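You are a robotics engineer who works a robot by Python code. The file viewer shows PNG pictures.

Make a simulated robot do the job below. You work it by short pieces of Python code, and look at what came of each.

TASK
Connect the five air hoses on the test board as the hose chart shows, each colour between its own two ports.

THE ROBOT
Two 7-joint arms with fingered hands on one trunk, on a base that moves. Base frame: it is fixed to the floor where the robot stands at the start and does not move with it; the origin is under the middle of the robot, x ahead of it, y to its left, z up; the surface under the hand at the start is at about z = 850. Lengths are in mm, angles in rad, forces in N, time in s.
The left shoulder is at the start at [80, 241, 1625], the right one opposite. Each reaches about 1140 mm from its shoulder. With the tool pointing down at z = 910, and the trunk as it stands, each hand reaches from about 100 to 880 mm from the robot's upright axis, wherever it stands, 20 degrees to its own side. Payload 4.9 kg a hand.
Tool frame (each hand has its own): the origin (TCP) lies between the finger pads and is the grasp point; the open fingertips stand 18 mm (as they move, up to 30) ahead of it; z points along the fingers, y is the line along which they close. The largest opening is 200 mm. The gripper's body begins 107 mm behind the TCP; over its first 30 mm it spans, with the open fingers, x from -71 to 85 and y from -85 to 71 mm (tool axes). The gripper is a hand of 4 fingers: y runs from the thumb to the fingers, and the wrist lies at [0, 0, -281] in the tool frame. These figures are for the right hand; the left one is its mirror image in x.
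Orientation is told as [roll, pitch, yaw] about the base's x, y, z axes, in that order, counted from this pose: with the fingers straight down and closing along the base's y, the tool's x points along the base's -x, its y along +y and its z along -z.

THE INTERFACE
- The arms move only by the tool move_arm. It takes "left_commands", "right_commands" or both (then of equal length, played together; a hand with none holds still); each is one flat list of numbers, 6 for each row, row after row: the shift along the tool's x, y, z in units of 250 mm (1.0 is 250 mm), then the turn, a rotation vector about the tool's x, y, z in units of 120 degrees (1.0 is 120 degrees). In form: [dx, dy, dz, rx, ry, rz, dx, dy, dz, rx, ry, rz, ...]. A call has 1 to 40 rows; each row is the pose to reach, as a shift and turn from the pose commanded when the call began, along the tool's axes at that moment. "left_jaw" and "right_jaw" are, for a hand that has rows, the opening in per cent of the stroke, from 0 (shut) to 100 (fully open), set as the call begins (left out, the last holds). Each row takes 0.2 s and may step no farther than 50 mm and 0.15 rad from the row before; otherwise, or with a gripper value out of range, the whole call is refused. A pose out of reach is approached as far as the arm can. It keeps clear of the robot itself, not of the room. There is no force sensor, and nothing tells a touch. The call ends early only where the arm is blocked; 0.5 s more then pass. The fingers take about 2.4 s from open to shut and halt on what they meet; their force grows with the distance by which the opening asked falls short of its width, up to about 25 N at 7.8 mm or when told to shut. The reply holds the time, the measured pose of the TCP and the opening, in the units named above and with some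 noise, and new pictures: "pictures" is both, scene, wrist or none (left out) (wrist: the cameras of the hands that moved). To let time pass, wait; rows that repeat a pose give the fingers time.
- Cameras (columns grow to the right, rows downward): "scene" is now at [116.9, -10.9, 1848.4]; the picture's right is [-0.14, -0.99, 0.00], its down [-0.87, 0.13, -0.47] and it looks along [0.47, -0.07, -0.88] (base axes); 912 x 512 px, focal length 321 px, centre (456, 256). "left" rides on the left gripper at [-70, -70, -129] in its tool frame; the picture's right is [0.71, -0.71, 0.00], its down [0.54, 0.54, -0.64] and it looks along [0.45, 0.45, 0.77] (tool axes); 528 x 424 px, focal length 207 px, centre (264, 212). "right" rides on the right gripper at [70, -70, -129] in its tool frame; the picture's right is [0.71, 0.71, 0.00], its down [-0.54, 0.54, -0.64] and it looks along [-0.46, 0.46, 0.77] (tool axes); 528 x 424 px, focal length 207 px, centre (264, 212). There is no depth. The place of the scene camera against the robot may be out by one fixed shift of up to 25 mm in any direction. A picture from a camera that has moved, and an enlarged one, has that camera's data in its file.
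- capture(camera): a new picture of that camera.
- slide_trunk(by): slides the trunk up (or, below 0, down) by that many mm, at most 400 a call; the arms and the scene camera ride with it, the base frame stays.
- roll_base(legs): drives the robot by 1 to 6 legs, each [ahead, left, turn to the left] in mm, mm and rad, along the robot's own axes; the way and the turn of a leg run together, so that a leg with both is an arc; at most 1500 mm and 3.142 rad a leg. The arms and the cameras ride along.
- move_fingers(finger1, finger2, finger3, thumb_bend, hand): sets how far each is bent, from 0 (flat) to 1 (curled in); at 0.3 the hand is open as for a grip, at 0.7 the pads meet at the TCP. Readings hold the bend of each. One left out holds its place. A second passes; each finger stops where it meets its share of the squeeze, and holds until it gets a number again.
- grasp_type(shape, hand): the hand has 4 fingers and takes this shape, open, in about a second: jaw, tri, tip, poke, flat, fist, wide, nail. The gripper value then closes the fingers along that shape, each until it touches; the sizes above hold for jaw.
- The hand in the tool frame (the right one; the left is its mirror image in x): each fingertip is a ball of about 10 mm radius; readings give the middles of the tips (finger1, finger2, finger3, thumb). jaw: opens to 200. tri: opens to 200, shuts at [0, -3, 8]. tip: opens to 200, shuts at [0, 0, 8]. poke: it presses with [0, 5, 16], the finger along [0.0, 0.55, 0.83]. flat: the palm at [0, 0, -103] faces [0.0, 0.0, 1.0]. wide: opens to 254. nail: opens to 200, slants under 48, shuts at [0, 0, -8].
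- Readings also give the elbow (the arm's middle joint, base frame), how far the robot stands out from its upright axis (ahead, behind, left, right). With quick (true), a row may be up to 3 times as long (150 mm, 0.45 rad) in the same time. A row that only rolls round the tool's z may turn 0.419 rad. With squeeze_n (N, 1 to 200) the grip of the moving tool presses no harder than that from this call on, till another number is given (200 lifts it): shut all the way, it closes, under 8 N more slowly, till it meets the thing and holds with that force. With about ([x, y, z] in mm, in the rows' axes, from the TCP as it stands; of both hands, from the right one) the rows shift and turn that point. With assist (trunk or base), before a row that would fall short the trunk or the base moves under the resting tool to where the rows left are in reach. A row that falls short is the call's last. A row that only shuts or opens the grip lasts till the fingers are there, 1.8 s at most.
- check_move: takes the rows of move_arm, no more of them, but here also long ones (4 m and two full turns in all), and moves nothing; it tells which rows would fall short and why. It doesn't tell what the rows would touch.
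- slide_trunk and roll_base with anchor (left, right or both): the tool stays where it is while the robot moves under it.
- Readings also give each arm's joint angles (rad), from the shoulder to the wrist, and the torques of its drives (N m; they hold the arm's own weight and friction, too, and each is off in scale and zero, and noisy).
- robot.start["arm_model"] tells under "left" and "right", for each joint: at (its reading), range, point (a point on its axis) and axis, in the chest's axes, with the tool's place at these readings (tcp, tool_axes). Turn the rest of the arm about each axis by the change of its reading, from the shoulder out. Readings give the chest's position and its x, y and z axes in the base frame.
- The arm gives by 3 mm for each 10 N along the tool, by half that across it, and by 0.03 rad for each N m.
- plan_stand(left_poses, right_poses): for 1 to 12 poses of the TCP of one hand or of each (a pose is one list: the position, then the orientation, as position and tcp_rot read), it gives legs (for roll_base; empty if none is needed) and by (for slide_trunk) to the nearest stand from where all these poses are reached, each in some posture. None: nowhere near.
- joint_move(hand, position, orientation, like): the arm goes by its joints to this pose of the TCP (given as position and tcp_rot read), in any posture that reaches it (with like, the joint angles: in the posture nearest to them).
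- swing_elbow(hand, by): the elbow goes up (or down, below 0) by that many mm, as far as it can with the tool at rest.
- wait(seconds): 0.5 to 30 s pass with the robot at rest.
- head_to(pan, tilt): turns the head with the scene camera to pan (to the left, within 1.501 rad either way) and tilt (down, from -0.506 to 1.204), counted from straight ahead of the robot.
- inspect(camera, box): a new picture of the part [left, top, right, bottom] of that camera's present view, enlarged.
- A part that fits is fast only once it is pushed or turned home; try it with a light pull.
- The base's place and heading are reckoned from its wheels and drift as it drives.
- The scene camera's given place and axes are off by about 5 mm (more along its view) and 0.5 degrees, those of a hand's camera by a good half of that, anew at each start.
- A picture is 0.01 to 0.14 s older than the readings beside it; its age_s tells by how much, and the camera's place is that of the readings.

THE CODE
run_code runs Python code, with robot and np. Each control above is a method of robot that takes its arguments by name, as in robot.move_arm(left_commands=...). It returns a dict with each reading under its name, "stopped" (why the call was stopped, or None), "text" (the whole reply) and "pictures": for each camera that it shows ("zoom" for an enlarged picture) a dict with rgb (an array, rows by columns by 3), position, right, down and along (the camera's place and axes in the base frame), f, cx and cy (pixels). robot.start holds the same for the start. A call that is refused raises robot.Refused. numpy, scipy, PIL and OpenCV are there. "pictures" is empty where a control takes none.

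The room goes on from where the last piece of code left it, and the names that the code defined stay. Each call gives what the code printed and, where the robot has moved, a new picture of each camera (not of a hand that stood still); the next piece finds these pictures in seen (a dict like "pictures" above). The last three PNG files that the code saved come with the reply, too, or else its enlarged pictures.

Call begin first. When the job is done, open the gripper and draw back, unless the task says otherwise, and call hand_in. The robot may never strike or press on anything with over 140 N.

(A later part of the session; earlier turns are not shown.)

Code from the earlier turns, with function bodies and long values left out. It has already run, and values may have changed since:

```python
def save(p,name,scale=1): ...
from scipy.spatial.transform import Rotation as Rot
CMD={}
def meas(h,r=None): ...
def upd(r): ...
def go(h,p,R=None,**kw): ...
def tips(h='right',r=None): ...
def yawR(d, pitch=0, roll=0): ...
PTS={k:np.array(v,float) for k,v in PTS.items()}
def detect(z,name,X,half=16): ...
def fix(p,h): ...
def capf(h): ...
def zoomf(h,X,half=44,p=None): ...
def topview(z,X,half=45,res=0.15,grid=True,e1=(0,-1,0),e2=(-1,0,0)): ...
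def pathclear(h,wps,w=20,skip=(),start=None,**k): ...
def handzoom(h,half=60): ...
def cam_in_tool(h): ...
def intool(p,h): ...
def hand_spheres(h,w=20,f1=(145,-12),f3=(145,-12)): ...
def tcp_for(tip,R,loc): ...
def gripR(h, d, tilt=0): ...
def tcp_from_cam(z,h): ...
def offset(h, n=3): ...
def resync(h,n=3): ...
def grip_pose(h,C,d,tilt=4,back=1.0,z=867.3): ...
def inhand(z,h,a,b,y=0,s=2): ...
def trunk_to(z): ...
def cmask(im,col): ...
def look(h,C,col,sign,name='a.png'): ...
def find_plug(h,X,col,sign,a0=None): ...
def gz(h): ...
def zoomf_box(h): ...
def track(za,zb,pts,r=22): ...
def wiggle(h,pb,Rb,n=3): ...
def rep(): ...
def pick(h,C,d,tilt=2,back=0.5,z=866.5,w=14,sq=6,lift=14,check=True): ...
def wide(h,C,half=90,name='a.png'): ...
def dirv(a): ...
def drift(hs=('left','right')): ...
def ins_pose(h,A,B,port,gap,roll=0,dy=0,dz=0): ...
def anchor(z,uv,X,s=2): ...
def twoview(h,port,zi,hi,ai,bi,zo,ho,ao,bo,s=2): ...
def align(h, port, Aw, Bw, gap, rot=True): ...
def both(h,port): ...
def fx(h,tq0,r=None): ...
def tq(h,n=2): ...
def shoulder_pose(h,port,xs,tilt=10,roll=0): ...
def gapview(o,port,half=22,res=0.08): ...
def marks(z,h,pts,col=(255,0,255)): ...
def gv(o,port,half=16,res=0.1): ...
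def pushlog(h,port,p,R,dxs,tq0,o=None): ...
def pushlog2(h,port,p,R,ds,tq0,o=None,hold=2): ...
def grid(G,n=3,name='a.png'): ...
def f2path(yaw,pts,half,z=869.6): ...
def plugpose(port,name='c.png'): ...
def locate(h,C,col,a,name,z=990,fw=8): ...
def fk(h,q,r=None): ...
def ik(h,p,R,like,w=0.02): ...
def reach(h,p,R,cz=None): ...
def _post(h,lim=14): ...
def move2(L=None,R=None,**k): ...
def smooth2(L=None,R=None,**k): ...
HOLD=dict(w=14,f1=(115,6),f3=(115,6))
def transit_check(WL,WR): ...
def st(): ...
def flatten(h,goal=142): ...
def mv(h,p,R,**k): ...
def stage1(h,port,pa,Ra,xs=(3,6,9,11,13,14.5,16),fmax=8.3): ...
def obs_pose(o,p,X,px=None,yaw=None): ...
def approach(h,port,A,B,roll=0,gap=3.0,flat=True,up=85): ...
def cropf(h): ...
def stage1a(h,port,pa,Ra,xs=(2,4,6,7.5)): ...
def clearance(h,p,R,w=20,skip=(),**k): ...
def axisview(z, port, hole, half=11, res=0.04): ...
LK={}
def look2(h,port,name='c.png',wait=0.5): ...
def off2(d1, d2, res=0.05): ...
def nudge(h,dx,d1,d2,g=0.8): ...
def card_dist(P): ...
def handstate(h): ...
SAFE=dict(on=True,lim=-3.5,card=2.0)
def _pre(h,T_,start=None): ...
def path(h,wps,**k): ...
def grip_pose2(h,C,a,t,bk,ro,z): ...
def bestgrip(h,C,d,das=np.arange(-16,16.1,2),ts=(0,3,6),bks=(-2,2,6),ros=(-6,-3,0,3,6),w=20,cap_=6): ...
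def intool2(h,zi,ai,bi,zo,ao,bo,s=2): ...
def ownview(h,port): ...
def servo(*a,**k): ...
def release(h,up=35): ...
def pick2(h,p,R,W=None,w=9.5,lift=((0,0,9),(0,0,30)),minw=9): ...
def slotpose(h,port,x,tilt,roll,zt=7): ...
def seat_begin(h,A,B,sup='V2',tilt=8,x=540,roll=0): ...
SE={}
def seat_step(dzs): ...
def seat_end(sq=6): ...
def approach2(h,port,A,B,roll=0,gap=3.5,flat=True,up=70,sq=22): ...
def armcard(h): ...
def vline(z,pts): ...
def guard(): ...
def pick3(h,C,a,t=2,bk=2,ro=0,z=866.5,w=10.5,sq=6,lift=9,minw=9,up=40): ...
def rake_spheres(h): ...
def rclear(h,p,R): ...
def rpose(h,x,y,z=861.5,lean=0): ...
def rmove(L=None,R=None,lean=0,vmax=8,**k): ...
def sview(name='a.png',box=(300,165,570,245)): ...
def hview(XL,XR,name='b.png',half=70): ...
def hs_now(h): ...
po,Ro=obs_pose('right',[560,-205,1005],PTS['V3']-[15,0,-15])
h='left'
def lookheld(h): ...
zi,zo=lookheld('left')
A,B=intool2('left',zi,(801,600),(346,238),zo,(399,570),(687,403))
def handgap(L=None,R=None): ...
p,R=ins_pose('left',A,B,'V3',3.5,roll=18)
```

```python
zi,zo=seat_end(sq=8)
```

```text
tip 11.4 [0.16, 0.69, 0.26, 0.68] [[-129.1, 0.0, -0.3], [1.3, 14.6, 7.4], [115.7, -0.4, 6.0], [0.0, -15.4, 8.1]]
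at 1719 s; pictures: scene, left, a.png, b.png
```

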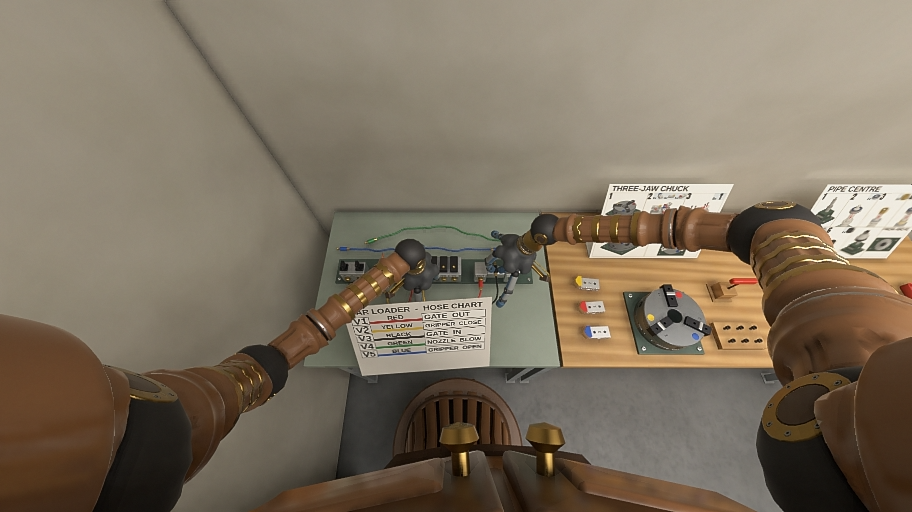

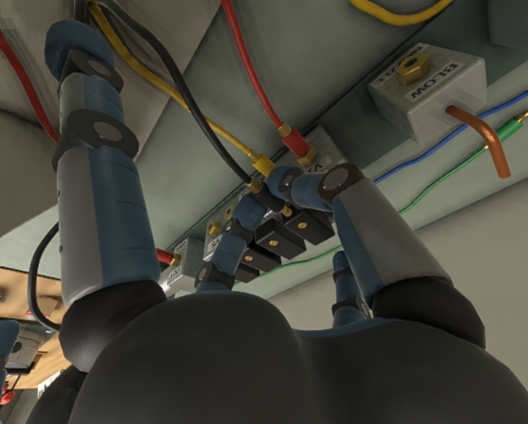

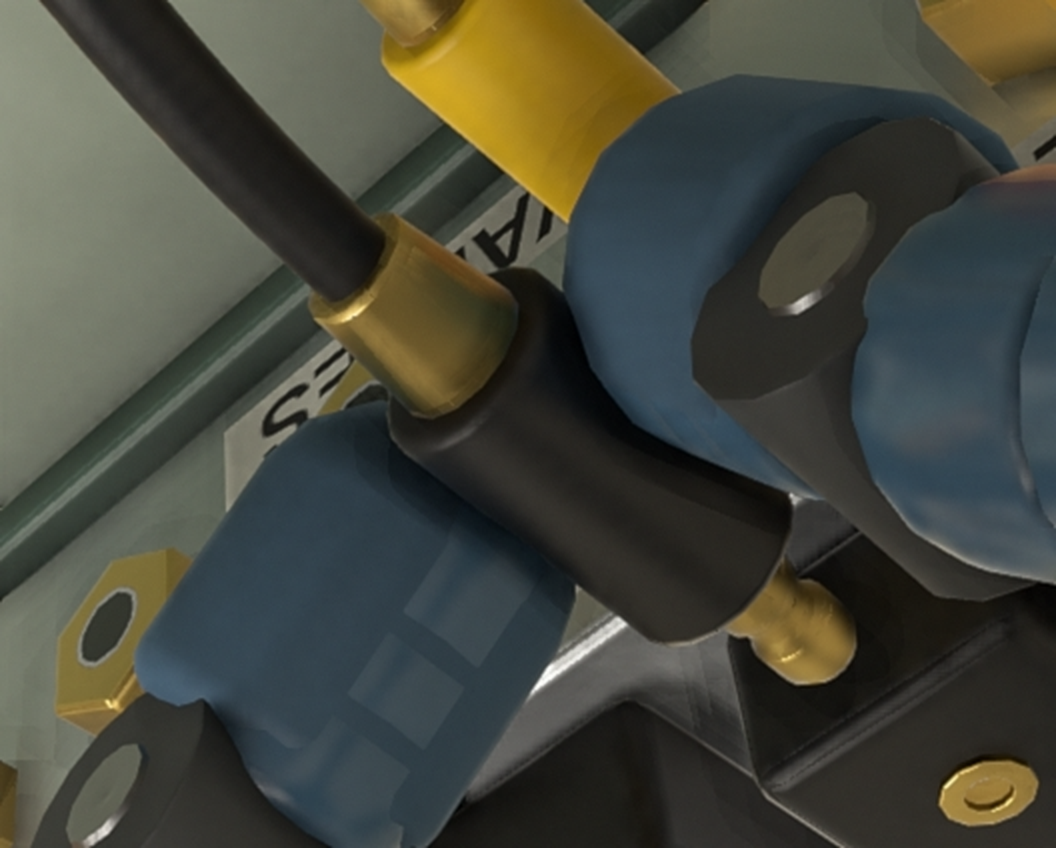

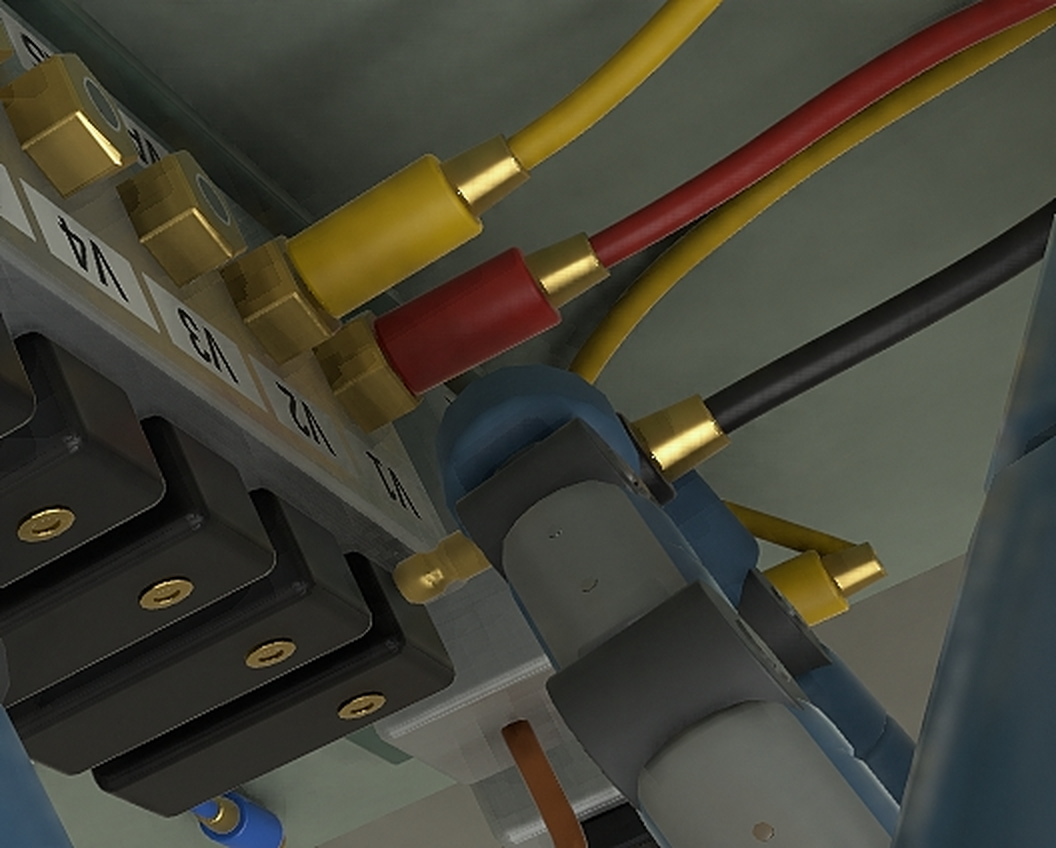

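```python
A,B=intool2('left',zi,(806,634),(353,267),zo,(420,579),(714,417))
p,R=ins_pose('left',A,B,'V3',3.5,roll=15); print(p,pathclear('left',[(p,R),(p+[12,0,0],R)],12,f1=(115,6),start=(p+[0,0,70],R)),handgap(L=(p+[0,0,70],R)))
po,Ro=obs_pose('right',[570,-215,1005],PTS['V3']-[15,0,0]); smooth2(R=(po,Ro),vmax=8,wmax=0.04)
zi,zo=approach2('left','V3',A,B,roll=15,gap=3.5,up=55,sq=16)
```

```text
A [26.43  0.73  8.82] [0.5, 0.5] B [-20.26  -0.84   4.37] [0.4, 0.4] 46.93082134470776
[527.99  11.09 902.01] [(-1.0, 'plugV2', 'th'), (0.3, 'coil', 'f3'), (9.3, 'card', 'cam'), (10.7, 'hexV4', 'f2')] (64.9, 'palm', 'f2')
[(5.8, 'coil', 'f3'), (14.2, 'card', 'cam'), (25.3, 'man', 'f3'), (31.3, 'plugV2', 'th')]
tip 11.3 [0.17, 0.69, 0.26, 0.68] [[-127.8, -0.2, 1.1], [-0.3, 12.5, 6.9], [116.0, 0.5, 6.4], [0.2, -14.7, 6.9]]
fingers 111.1 [0.19, 0.69, 0.01, 0.68] [[-124.7, 0.1, 2.3], [-0.3, 12.5, 6.9], [139.9, 0.1, -9.6], [0.2, -14.7, 6.9]]
left at [527.   12.9 901.9] err [-0.99  1.81 -0.11] rerr [2. 6. 0.] elbow [241.4, 217.4, 1345.1] q [ 0.59  0.37 -1.57  1.22  0.14 -1.39 -0.63]
fingers 111.1 [0.19, 0.69, 0.0, 0.68] [[-124.7, 0.1, 2.3], [-0.3, 12.5, 6.9], [139.9, 0.1, -9.6], [0.2, -14.7, 6.9]]
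at 1732 s; pictures: scene, right, left, a.png, b.png
```

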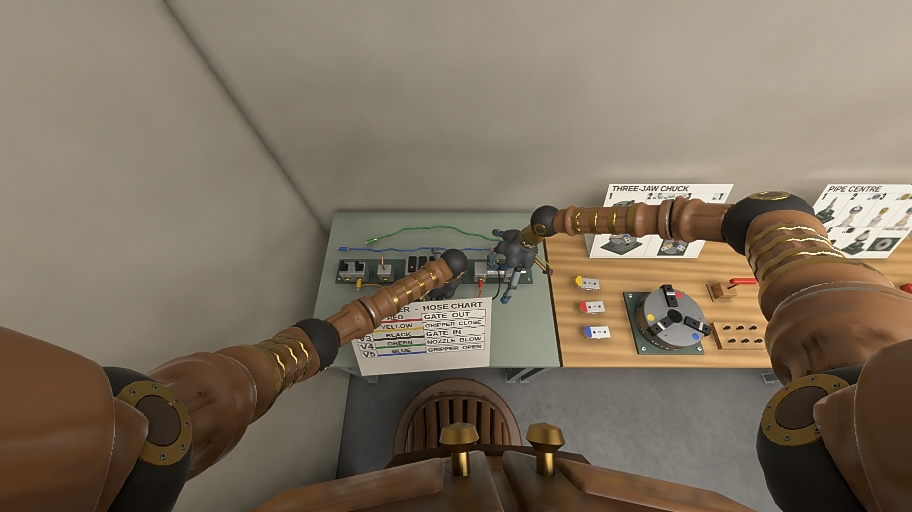

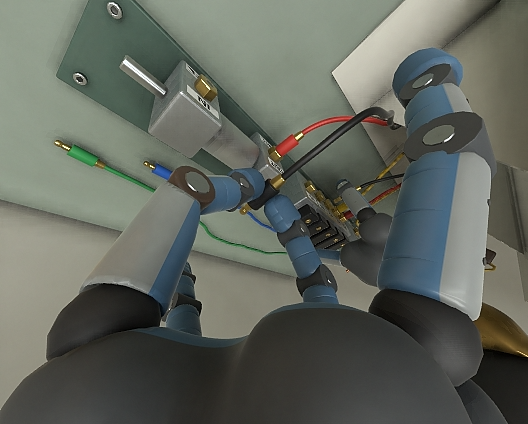

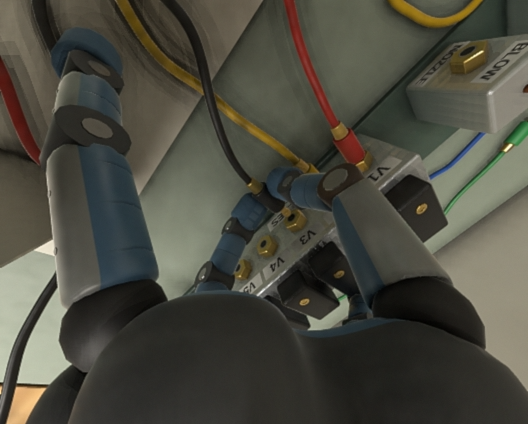

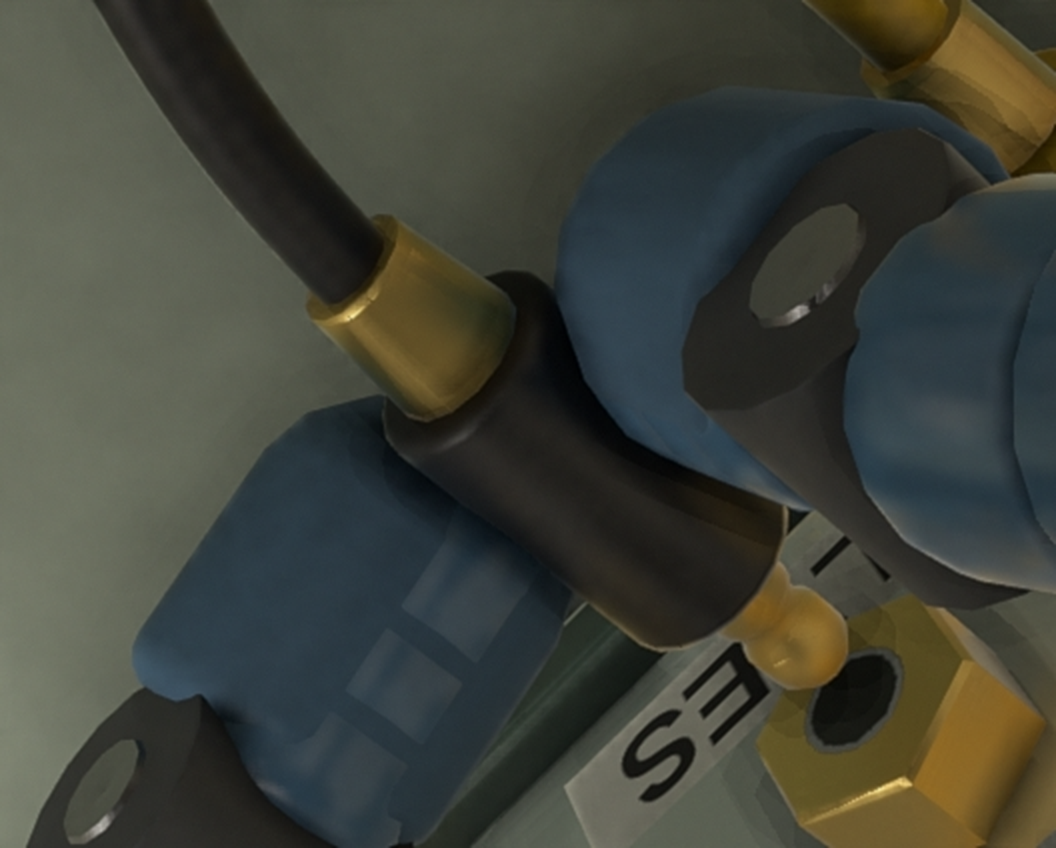

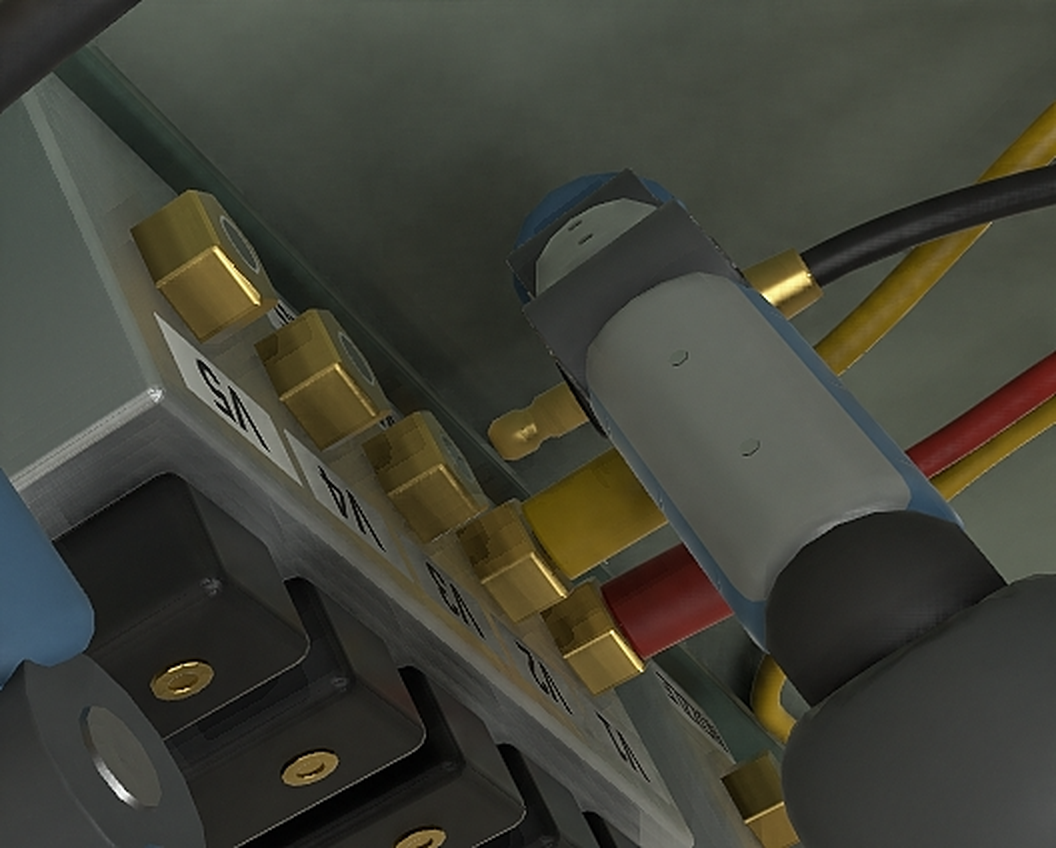

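```python
Aw,Bw=twoview('left','V3',zi,(854,700),(798,638),(350,268),zo,(458,462),(514,434),(809,272))
p,R=align('left','V3',Aw,Bw,2.2); print(p-CMD['left'][0],np.degrees(Rot.from_matrix(R@CMD['left'][1].T).as_rotvec()))
go('left',p,R,step=1.0,rstep=0.015,hold=2); look2('left','V3'); print(LK['n1'],LK['n2'])
```

```text
A-port [-8.84  1.09  0.41] [0.4, 0.4] B-port [-55.89   1.95   1.57] [0.2, 0.2] len 47.1 yaw/pitch deg [-1.05 -1.42]
in tool A [26.2   1.33  8.34] B [-20.53  -1.17   3.2 ]
[ 3.07 -1.55 -1.04] [ 0.   -1.42  1.05]
left at [530.9  11.5 900. ] err [-0.16  1.96 -0.98] rerr [8. 3. 6.] w 111.1 t 1732.8
fingers 111.1 [0.19, 0.69, 0.0, 0.68] [[-124.7, 0.1, 2.3], [-0.3, 12.5, 6.9], [139.9, 0.1, -9.6], [0.2, -14.7, 6.9]]
[ 0.   -0.98  0.18] [ 0.   -0.53 -0.85]
at 1733 s; pictures: scene, left, c.png
```

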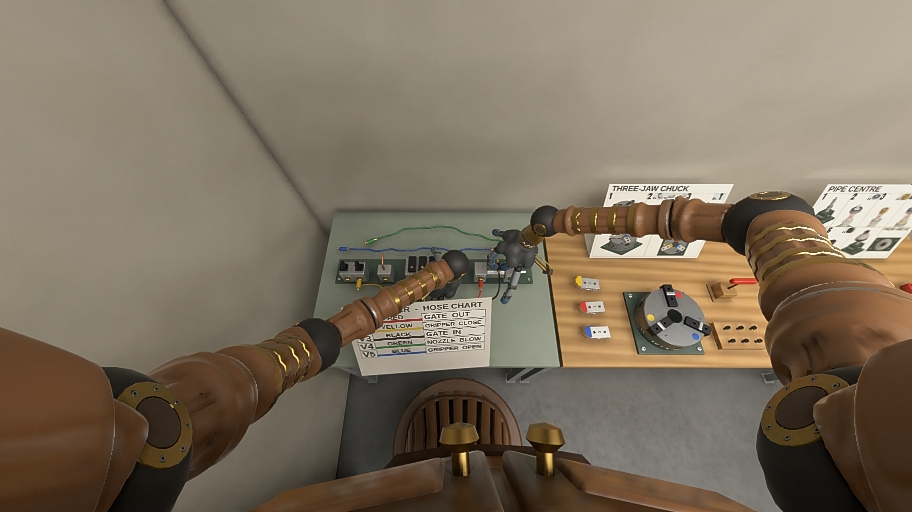

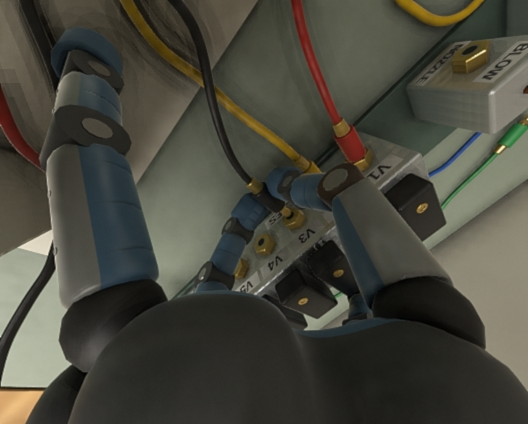

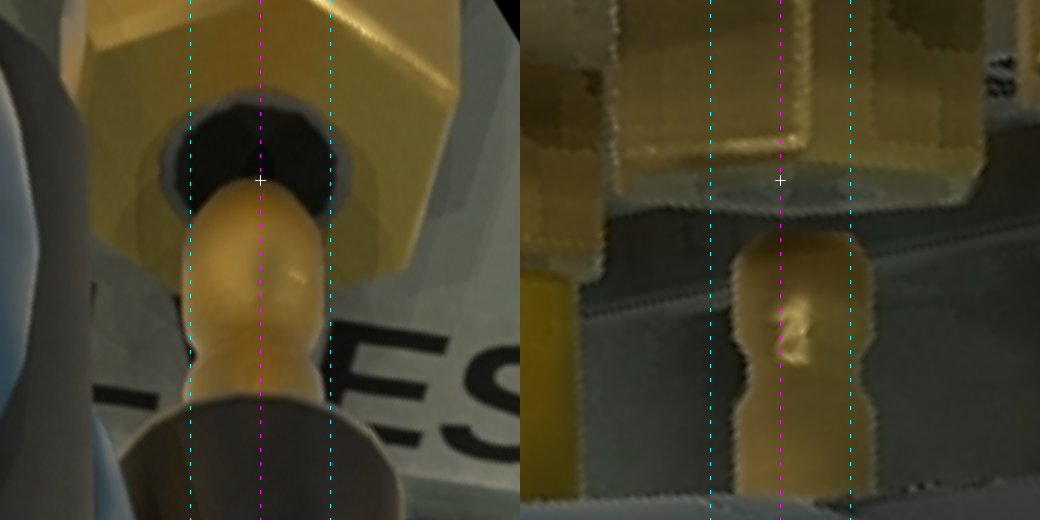

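```python
def feed(h,port,d1,d2,dx=8,g=0.8):
    o=off2(d1,d2); print('off',np.round(o,2)); tq_=tq(h,2); p_,R_=CMD[h]; p_=p_+[0,-g*o[0],-g*o[1]]
    SAFE['on']=False
    try: path(h,[(p_+[0.5,0,0],R_),(p_+[dx,0,0],R_)],step=1.2,hold=2)
    finally: SAFE['on']=True
    print(fx(h,tq_)); look2(h,port); return p_,R_,tq_
pv,Rv,tq0=feed('left','V3',-2,7); save(LK['zi'],'a.png')
```

```text
off [ 0.02 -0.43]
left at [537.3  10.2 900.4] err [-1.76  0.68 -0.92] rerr [5. 4. 6.] w 111.1 t 1736.4
[ 3.95 -1.14  0.06]
fingers 111.1 [0.19, 0.69, 0.0, 0.68] [[-124.7, 0.1, 2.3], [-0.3, 12.5, 6.9], [139.9, 0.1, -9.6], [0.2, -14.7, 6.9]]
at 1737 s; pictures: scene, left, c.png, a.png
```

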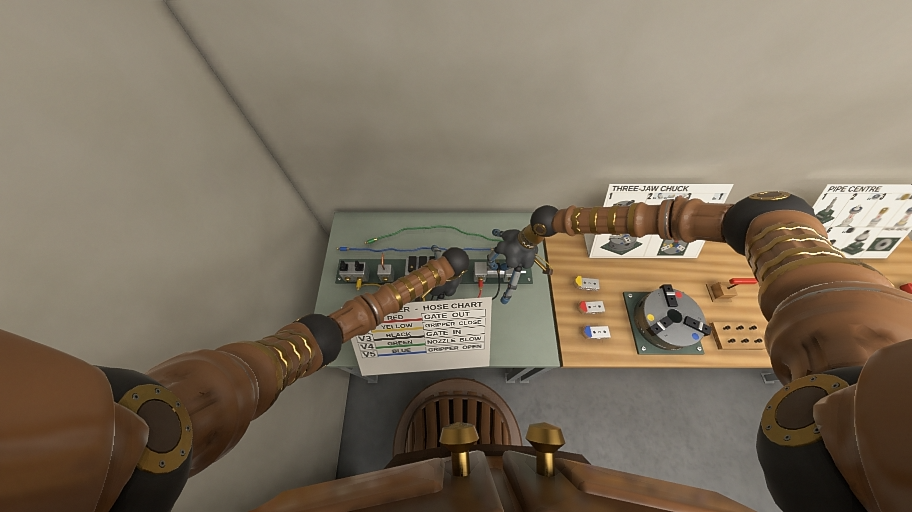

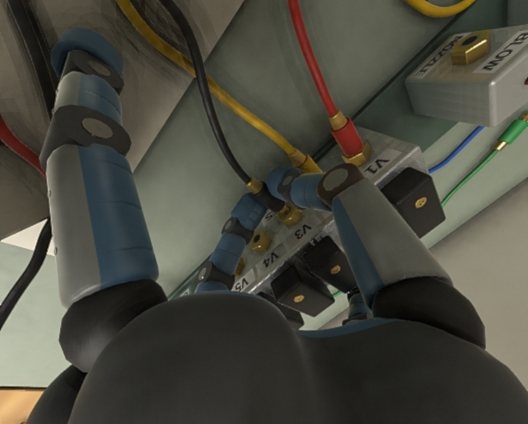

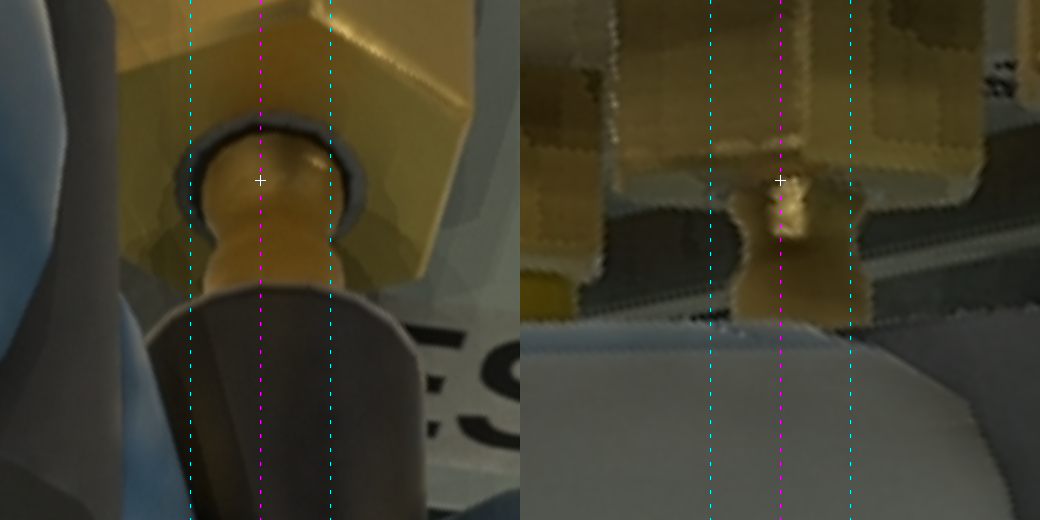

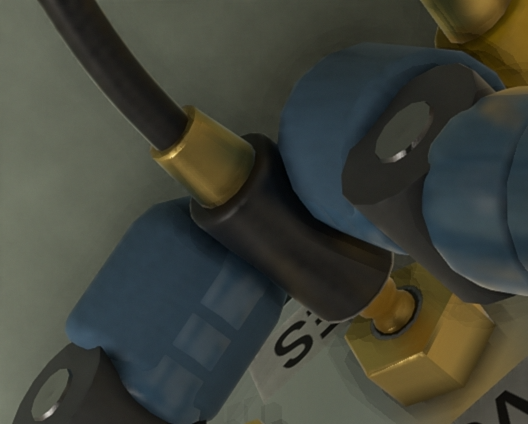

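```python
lat,out=servo('left',pv,Rv,tq0,[11,13.5,15.5,17.5,19.5],fmax=12,ky=0.15,kz=0.2,pic=lambda: ownview('left','V3'))
grid(out,5,'a.png'); save(gz('left'),'b.png')
```

```text
dx 11 lat [0. 0.] trav [ 8.2  0.1 -1. ] F [ 4.2 -1.1  0.9] tips [-0.3 12.5  6.9] [  0.2 -14.7   6.9] mid [539.9  12.5 894. ]
dx 13.5 lat [0.2 0. ] trav [ 9.7  2.4 -1.6] F [ 5.9 -0.8 -0. ] tips [-1.  13.   6.3] [  0.2 -14.7   6.9] mid [541.   14.5 893.6]
dx 15.5 lat [0.2 0. ] trav [11.1  2.8 -1.1] F [ 8.3 -1.2 -0.7] tips [-1.  13.   6.3] [  0.2 -14.7   6.9] mid [542.4  14.9 894.1]
dx 17.5 lat [0.4 0. ] trav [14.3  0.7 -0.3] F [ 9.2 -1.8  0.1] tips [-1.7 12.9  6.7] [ -0.3 -14.1   8.5] mid [545.2  12.8 893.8]
dx 19.5 lat [0.6 0. ] trav [14.9  1.8 -1.7] F [10.4 -1.4 -0.2] tips [-4.2 12.2  6.6] [ -0.3 -14.1   8.5] mid [544.5  14.2 892.4]
at 1742 s; pictures: scene, left, a.png, b.png
```

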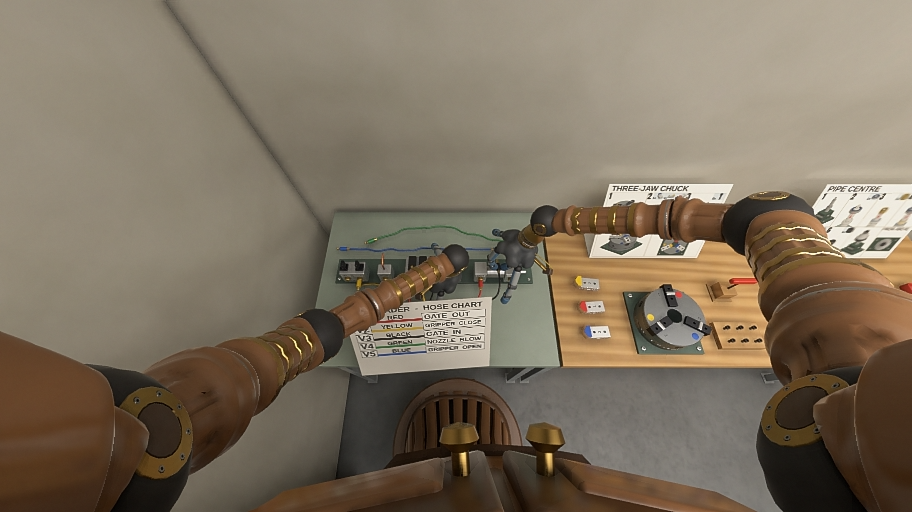

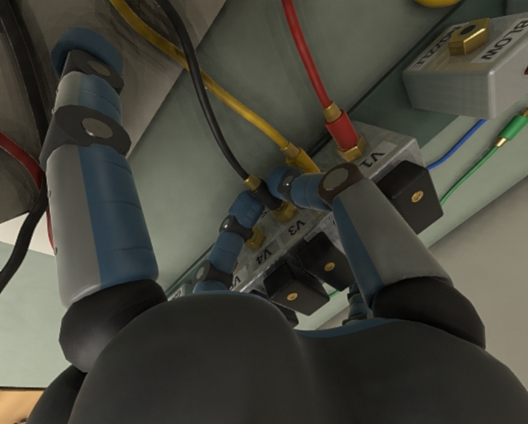

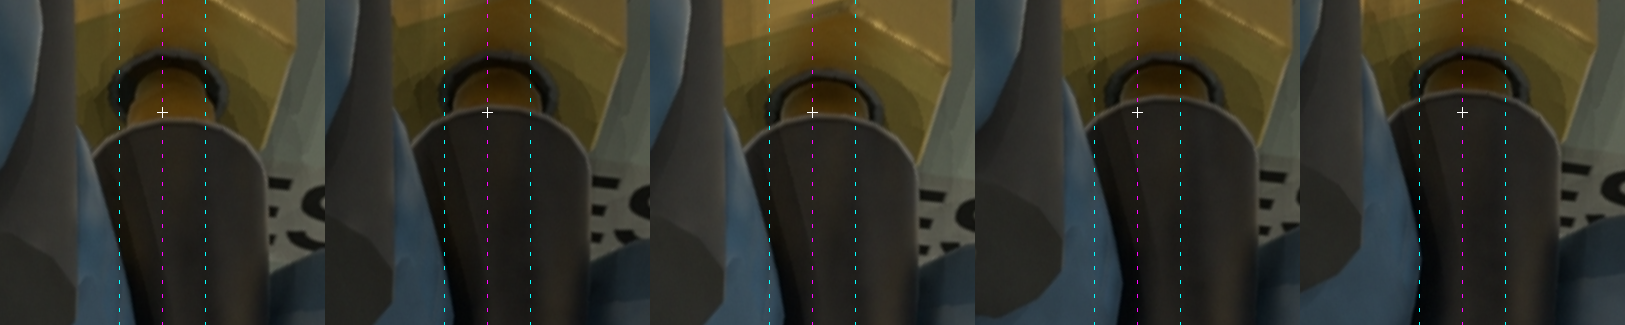

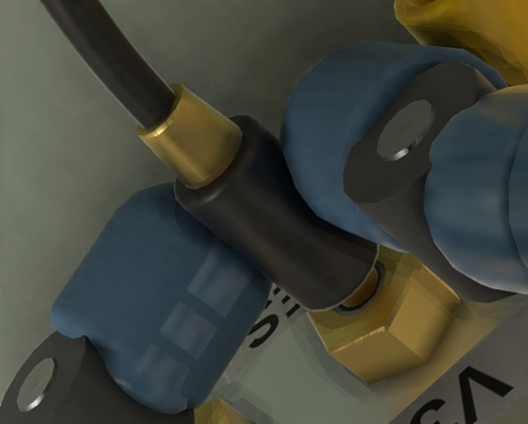

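```python
lat,out=servo('left',pv,Rv,tq0,[15],lat=[0,0],fmax=20)
release('left',up=30); tips('left'); tips('right'); plugpose('V3')
def scan2(h,port,ts=(4,8,11,14),ros=(-10,0,8,15),x=521):
  for t in ts:
    for ro in ros:
        p,R=slotpose(h,port,x,t,ro,zt=8.5); print(t,ro,pathclear(h,[(p,R),(p+[8,0,0],R)],10,f1=(115,6),start=(p+[0,0,30],R))[:3],pathclear(h,[(p,R)],20,start=(p+[0,0,30],R))[:3])
scan2('left','V3',ros=(0,8,15))
```

```text
dx 15 lat [0. 0.] trav [13.6  1.9 -1. ] F [2.7 0.1 2. ] tips [-1.3 12.7  7.2] [ -0.3 -14.1   8.5] mid [544.7  14.2 892.9]
tip 20.1 [0.0, 0.66, 0.0, 0.66] [[-143.9, 0.4, -11.4], [-0.1, 19.3, 7.7], [146.1, -0.1, -12.6], [0.2, -19.4, 7.4]]
tip 9.7 [0.26, 0.68, 0.17, 0.68] [[116.8, 0.5, 5.6], [0.0, 15.2, 7.5], [-126.5, 0.2, 1.0], [0.1, -13.1, 7.2]]
[-93.76  27.88 172.07] [ -40.92 -340.54  211.01]
4 0 [(-3.9, 'plugV2', 'th'), (-2.7, 'coil', 'f3'), (5.4, 'man', 'f3')] [(-5.3, 'plugV2', 'th'), (-2.7, 'coil', 'f3'), (5.4, 'man', 'f3')]
4 8 [(-3.3, 'coil', 'f3'), (-1.1, 'plugV2', 'th'), (5.2, 'man', 'f3')] [(-3.6, 'plugV2', 'th'), (-3.3, 'coil', 'f3'), (5.2, 'man', 'f3')]
4 15 [(-4.7, 'coil', 'f3'), (1.0, 'plugV2', 'th'), (4.6, 'man', 'f3')] [(-4.7, 'coil', 'f3'), (-1.0, 'plugV2', 'th'), (4.6, 'man', 'f3')]
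8 0 [(-4.0, 'plugV2', 'th'), (-0.1, 'coil', 'f3'), (9.5, 'man', 'f3')] [(-4.8, 'plugV2', 'th'), (-0.1, 'coil', 'f3'), (9.5, 'man', 'f3')]
8 8 [(-1.2, 'plugV2', 'th'), (-0.5, 'coil', 'f3'), (9.2, 'man', 'f3')] [(-3.3, 'plugV2', 'th'), (-0.5, 'coil', 'f3'), (9.2, 'man', 'f3')]
8 15 [(-1.4, 'coil', 'f3'), (1.0, 'plugV2', 'th'), (8.5, 'man', 'f3')] [(-1.4, 'coil', 'f3'), (-0.8, 'plugV2', 'th'), (8.5, 'man', 'f3')]
11 0 [(-4.1, 'plugV2', 'th'), (2.3, 'coil', 'f3'), (13.0, 'man', 'f3')] [(-4.5, 'plugV2', 'th'), (2.3, 'coil', 'f3'), (13.0, 'man', 'f3')]
11 8 [(-1.2, 'plugV2', 'th'), (1.9, 'coil', 'f3'), (12.7, 'man', 'f3')] [(-3.1, 'plugV2', 'th'), (1.9, 'coil', 'f3'), (12.7, 'man', 'f3')]
11 15 [(0.9, 'coil', 'f3'), (0.9, 'plugV2', 'th'), (11.9, 'man', 'f3')] [(-0.7, 'plugV2', 'th'), (0.9, 'coil', 'f3'), (11.9, 'man', 'f3')]
14 0 [(-4.3, 'plugV2', 'th'), (5.1, 'coil', 'f3'), (10.1, 'table', 'f1')] [(-4.1, 'plugV2', 'th'), (5.1, 'coil', 'f3'), (11.5, 'card', 'neck')]
14 8 [(-1.2, 'plugV2', 'th'), (4.6, 'coil', 'f3'), (8.7, 'card', 'neck')] [(-2.8, 'plugV2', 'th'), (4.6, 'coil', 'f3'), (8.7, 'card', 'neck')]
14 15 [(0.9, 'plugV2', 'th'), (3.6, 'coil', 'f3'), (6.2, 'card', 'neck')] [(-0.5, 'plugV2', 'th'), (3.6, 'coil', 'f3'), (6.2, 'card', 'neck')]
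at 1746 s; pictures: scene, left, c.png
```

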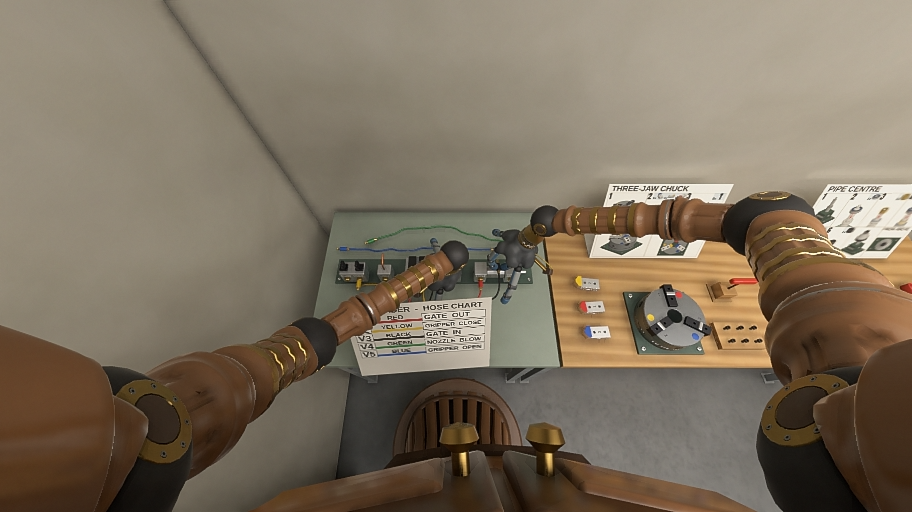

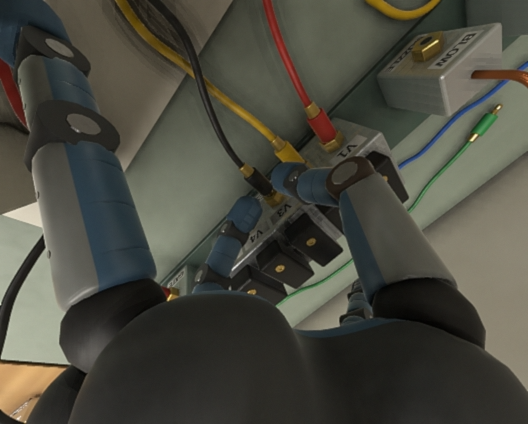

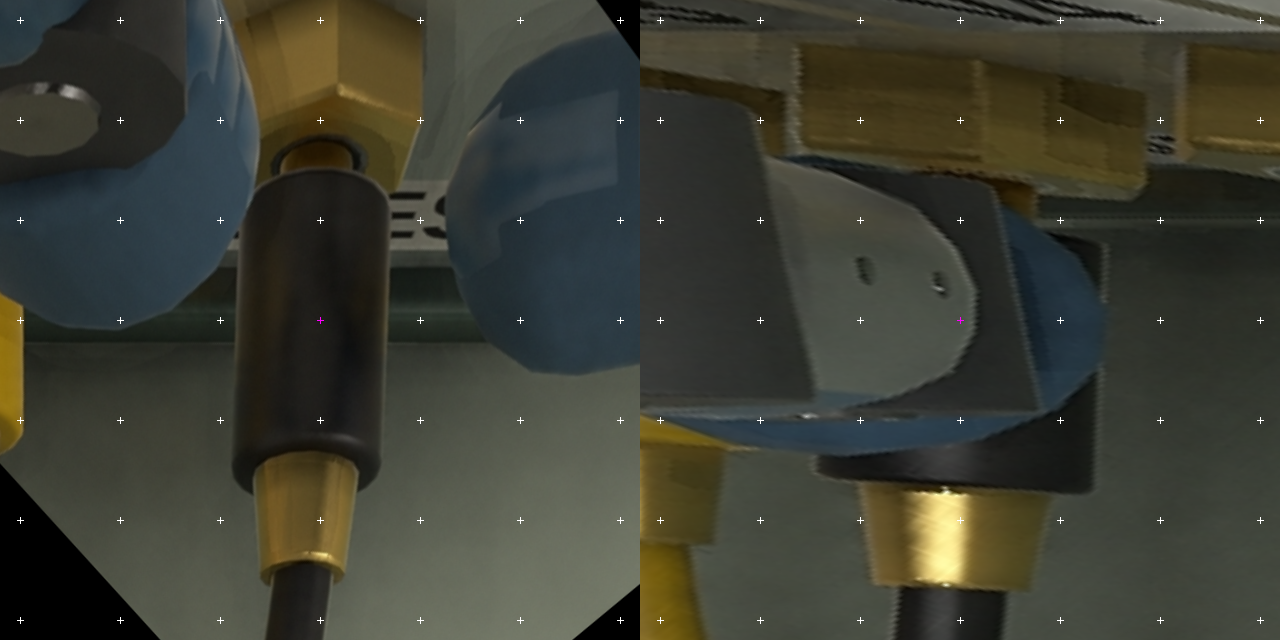

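```python
zr=gz('right'); save(zr,'a.png',2); tips('right')
```

```text
tip 9.7 [0.26, 0.68, 0.17, 0.68] [[116.8, 0.5, 5.6], [0.0, 15.2, 7.5], [-126.5, 0.2, 1.0], [0.1, -13.1, 7.2]]
at 1746 s; pictures: a.png
```

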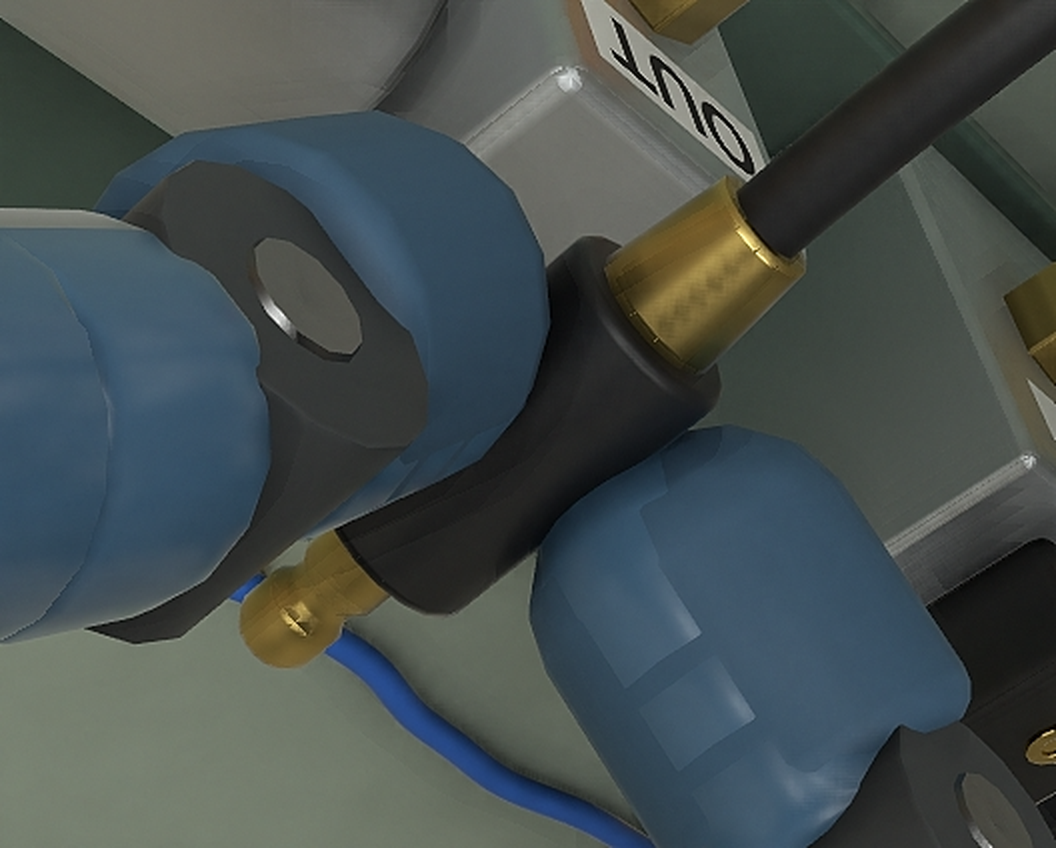

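```python
AR,BR=inhand(zr,'right',(290,616),(767,222),y=0.8)
po,Ro=obs_pose('left',[570,75,1005],PTS['OUT']-[15,0,-15]); print(po,np.degrees(Rot.from_matrix(Ro@yawR(-180).T).as_rotvec()),pathclear('left',[(CMD['left'][0]+[0,10,50],CMD['left'][1]),(po,Ro)]))
smooth2(L=(CMD['left'][0]+[0,10,50],CMD['left'][1])); smooth2(L=(po,Ro),R=([542,-175,965],yawR(0,pitch=-5)),vmax=18,wmax=0.09); tips('right'); print(handgap())
AR[1]=BR[1]=0.5
seat_begin('right',AR,BR,'OUT',tilt=8,x=541.5); seat_step([-1.5,-3.5,-5,-6.5]); save(zoomf('left',PTS['OUT']+[-18,0,8],44),'b.png',2)
```

```text
right A [-26.22   0.8   12.64] B [21.53  0.8  13.32] len 47.8 nipple-up deg 0.8
[ 570.   75. 1005.] [-20.41  -0.16  -4.09] [(11.3, 'hexV4', 'f2'), (11.5, 'hexV3', 'f2'), (15.4, 'plugV2', 'th'), (17.7, 'man', 'f2')]
tip 9.7 [0.26, 0.68, 0.17, 0.68] [[116.8, 0.5, 5.6], [-0.1, 14.4, 7.5], [-126.5, 0.2, 1.0], [0.1, -13.1, 7.2]]
(126.0, 'f2', 'palm')
mid [ 0.    0.5  13.02] x 541.5
right at [ 539.9 -157.4  925.1] err [ 0.21  0.19 -0.79] rerr [ 2. -2.  0.] elbow [402.9, -453.6, 1477.2] q [ 0.49  0.96 -2.27  1.4   0.73 -0.89 -0.08]
-1.5 [-0.79 -0.31  0.71] [ 0.5 -0.9 -3.9]
tip 9.7 [0.12, 0.7, 0.11, 0.68] [[135.5, 0.3, -4.7], [1.8, 12.7, 6.3], [-135.3, -0.1, -4.7], [-0.9, -11.1, 6.1]]
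-3.5 [-0.89  0.19 -1.29] [ 1.2 -1.  -5.8]
tip 9.6 [0.12, 0.7, 0.11, 0.68] [[135.5, 0.3, -4.7], [1.8, 12.7, 6.3], [-135.3, -0.1, -4.7], [0.0, -12.3, 7.1]]
-5 [-0.89  0.19 -1.49] [ 1.5 -0.7 -7.6]
tip 9.6 [0.12, 0.7, 0.11, 0.68] [[135.5, 0.3, -4.7], [1.8, 12.7, 6.3], [-135.3, -0.1, -4.7], [0.0, -12.3, 7.1]]
-6.5 [-0.79  1.99 -1.39] [ 2.5  0.7 -9.4]
tip 9.7 [0.12, 0.7, 0.11, 0.68] [[135.5, 0.3, -4.7], [1.8, 12.7, 6.3], [-135.3, -0.1, -4.7], [0.0, -12.3, 7.1]]
at 1760 s; pictures: scene, right, left, a.png, b.png
```

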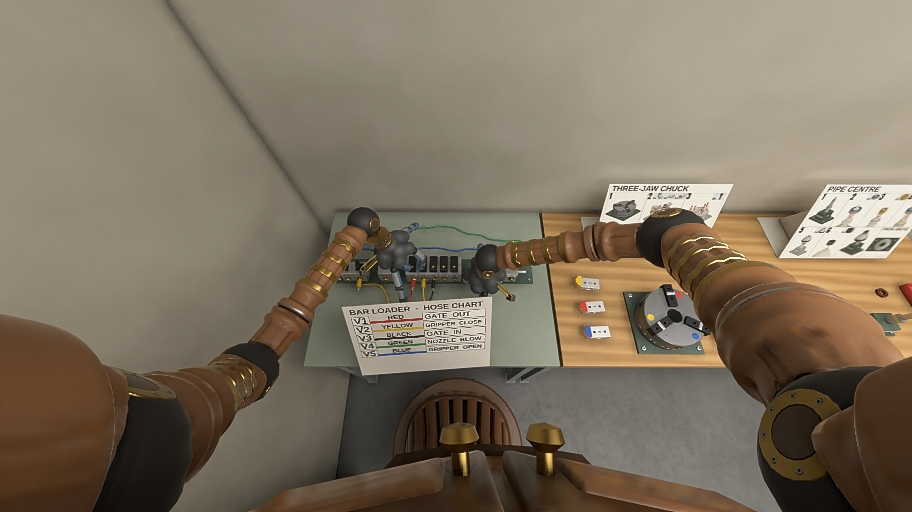

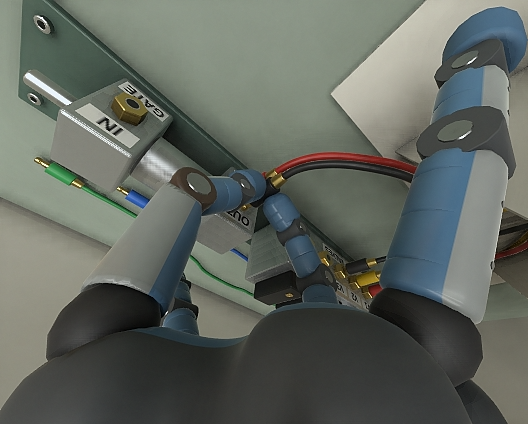

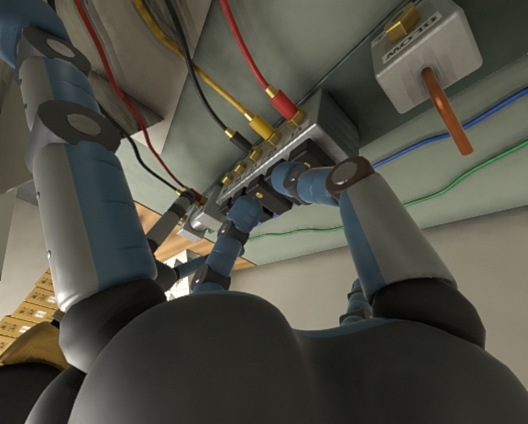

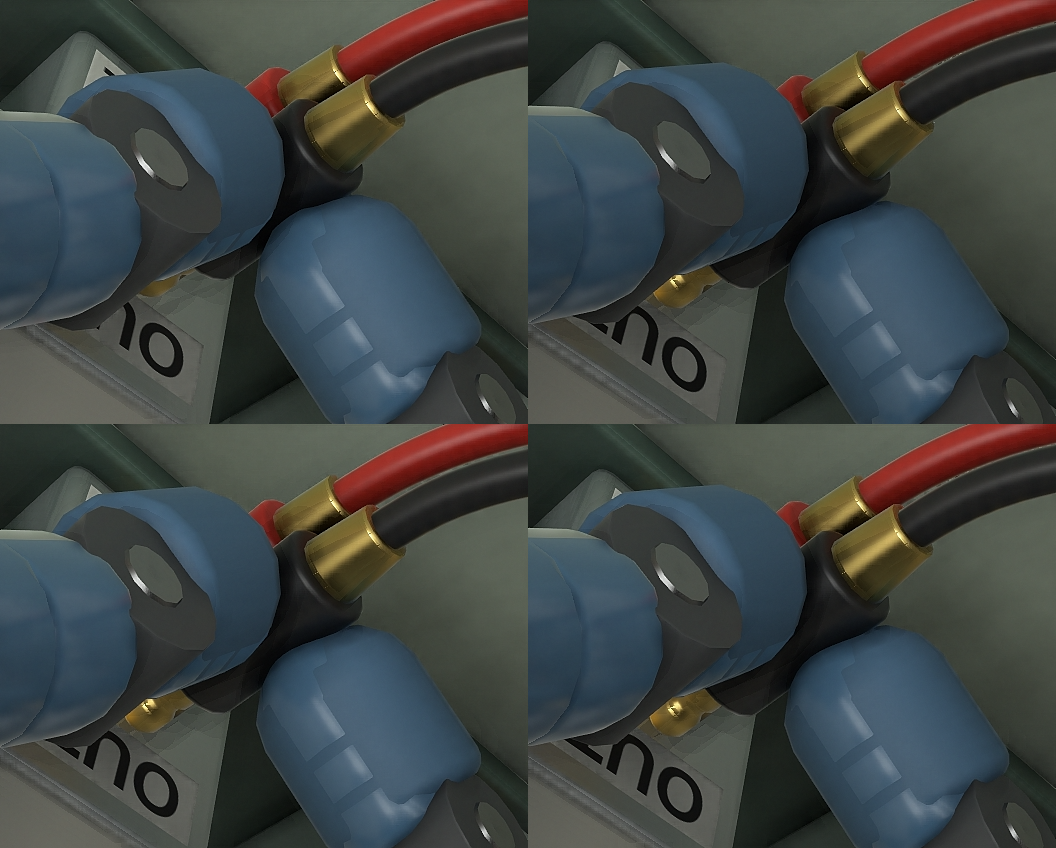

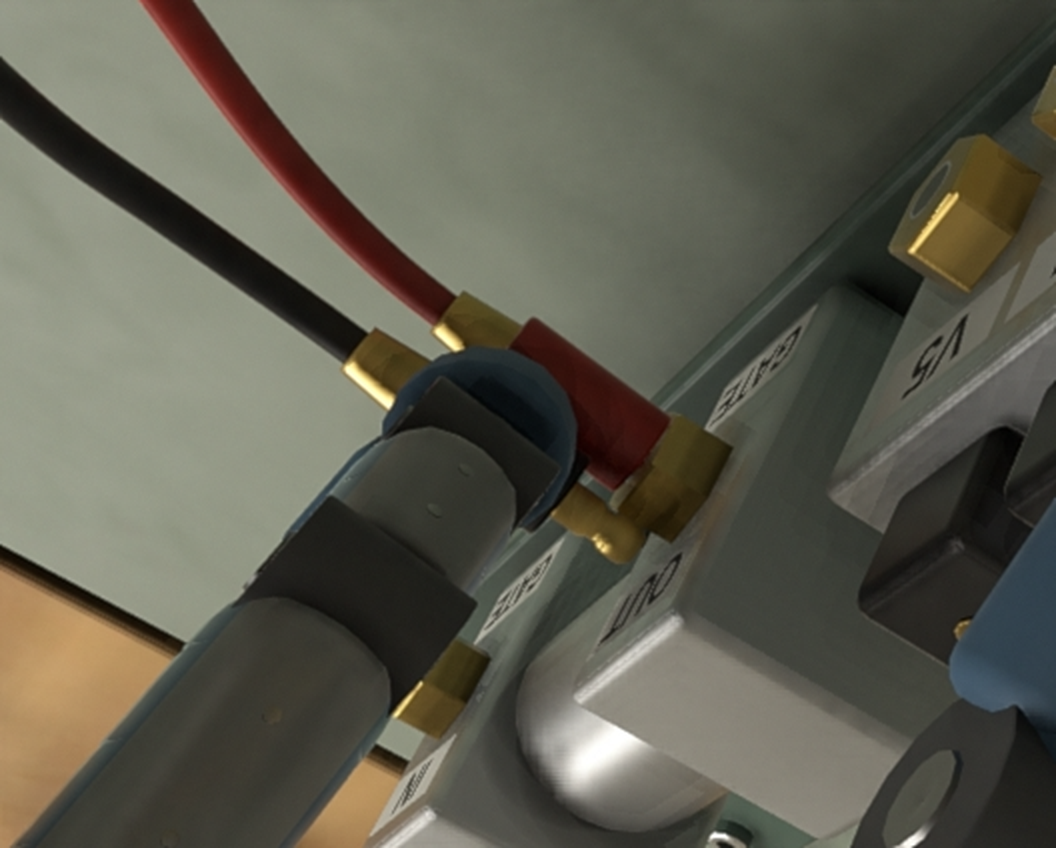

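```python
h='right'; p,R=SE['p'],SE['R']; SAFE['on']=False
try:
    go(h,p+[0,0,-6],R,jaw=7.2,hold=2,squeeze_n=6,verbose=False); print(meas(h)[0]-p,np.round(fx(h,SE['tq0']),1)); tips(h); g1=np.asarray(gz(h)['rgb'])
    go(h,p+[0,0,-6],R,jaw=0,hold=3,squeeze_n=5,verbose=False); print(meas(h)[0]-p,np.round(fx(h,SE['tq0']),1)); tips(h); g2=np.asarray(gz(h)['rgb'])
finally: SAFE['on']=True
grid([g1,g2],2,'a.png'); save(zoomf('left',PTS['OUT']+[-18,0,8],44),'b.png',2)
```

```text
[ 0.51  0.19 -4.99] [ 0.  -0.5 -2.7]
tip 14.8 [0.12, 0.69, 0.11, 0.67] [[135.5, 0.3, -4.7], [1.5, 14.2, 7.3], [-135.3, -0.1, -4.7], [-0.5, -15.0, 7.4]]
[ 0.51  0.09 -5.19] [-0.1 -0.7 -0. ]
tip 15.0 [0.16, 0.69, 0.21, 0.67] [[130.1, 0.2, 0.4], [-0.9, 15.4, 6.2], [-121.3, -0.6, 3.8], [-0.1, -14.3, 6.3]]
at 1763 s; pictures: scene, right, a.png, b.png
```

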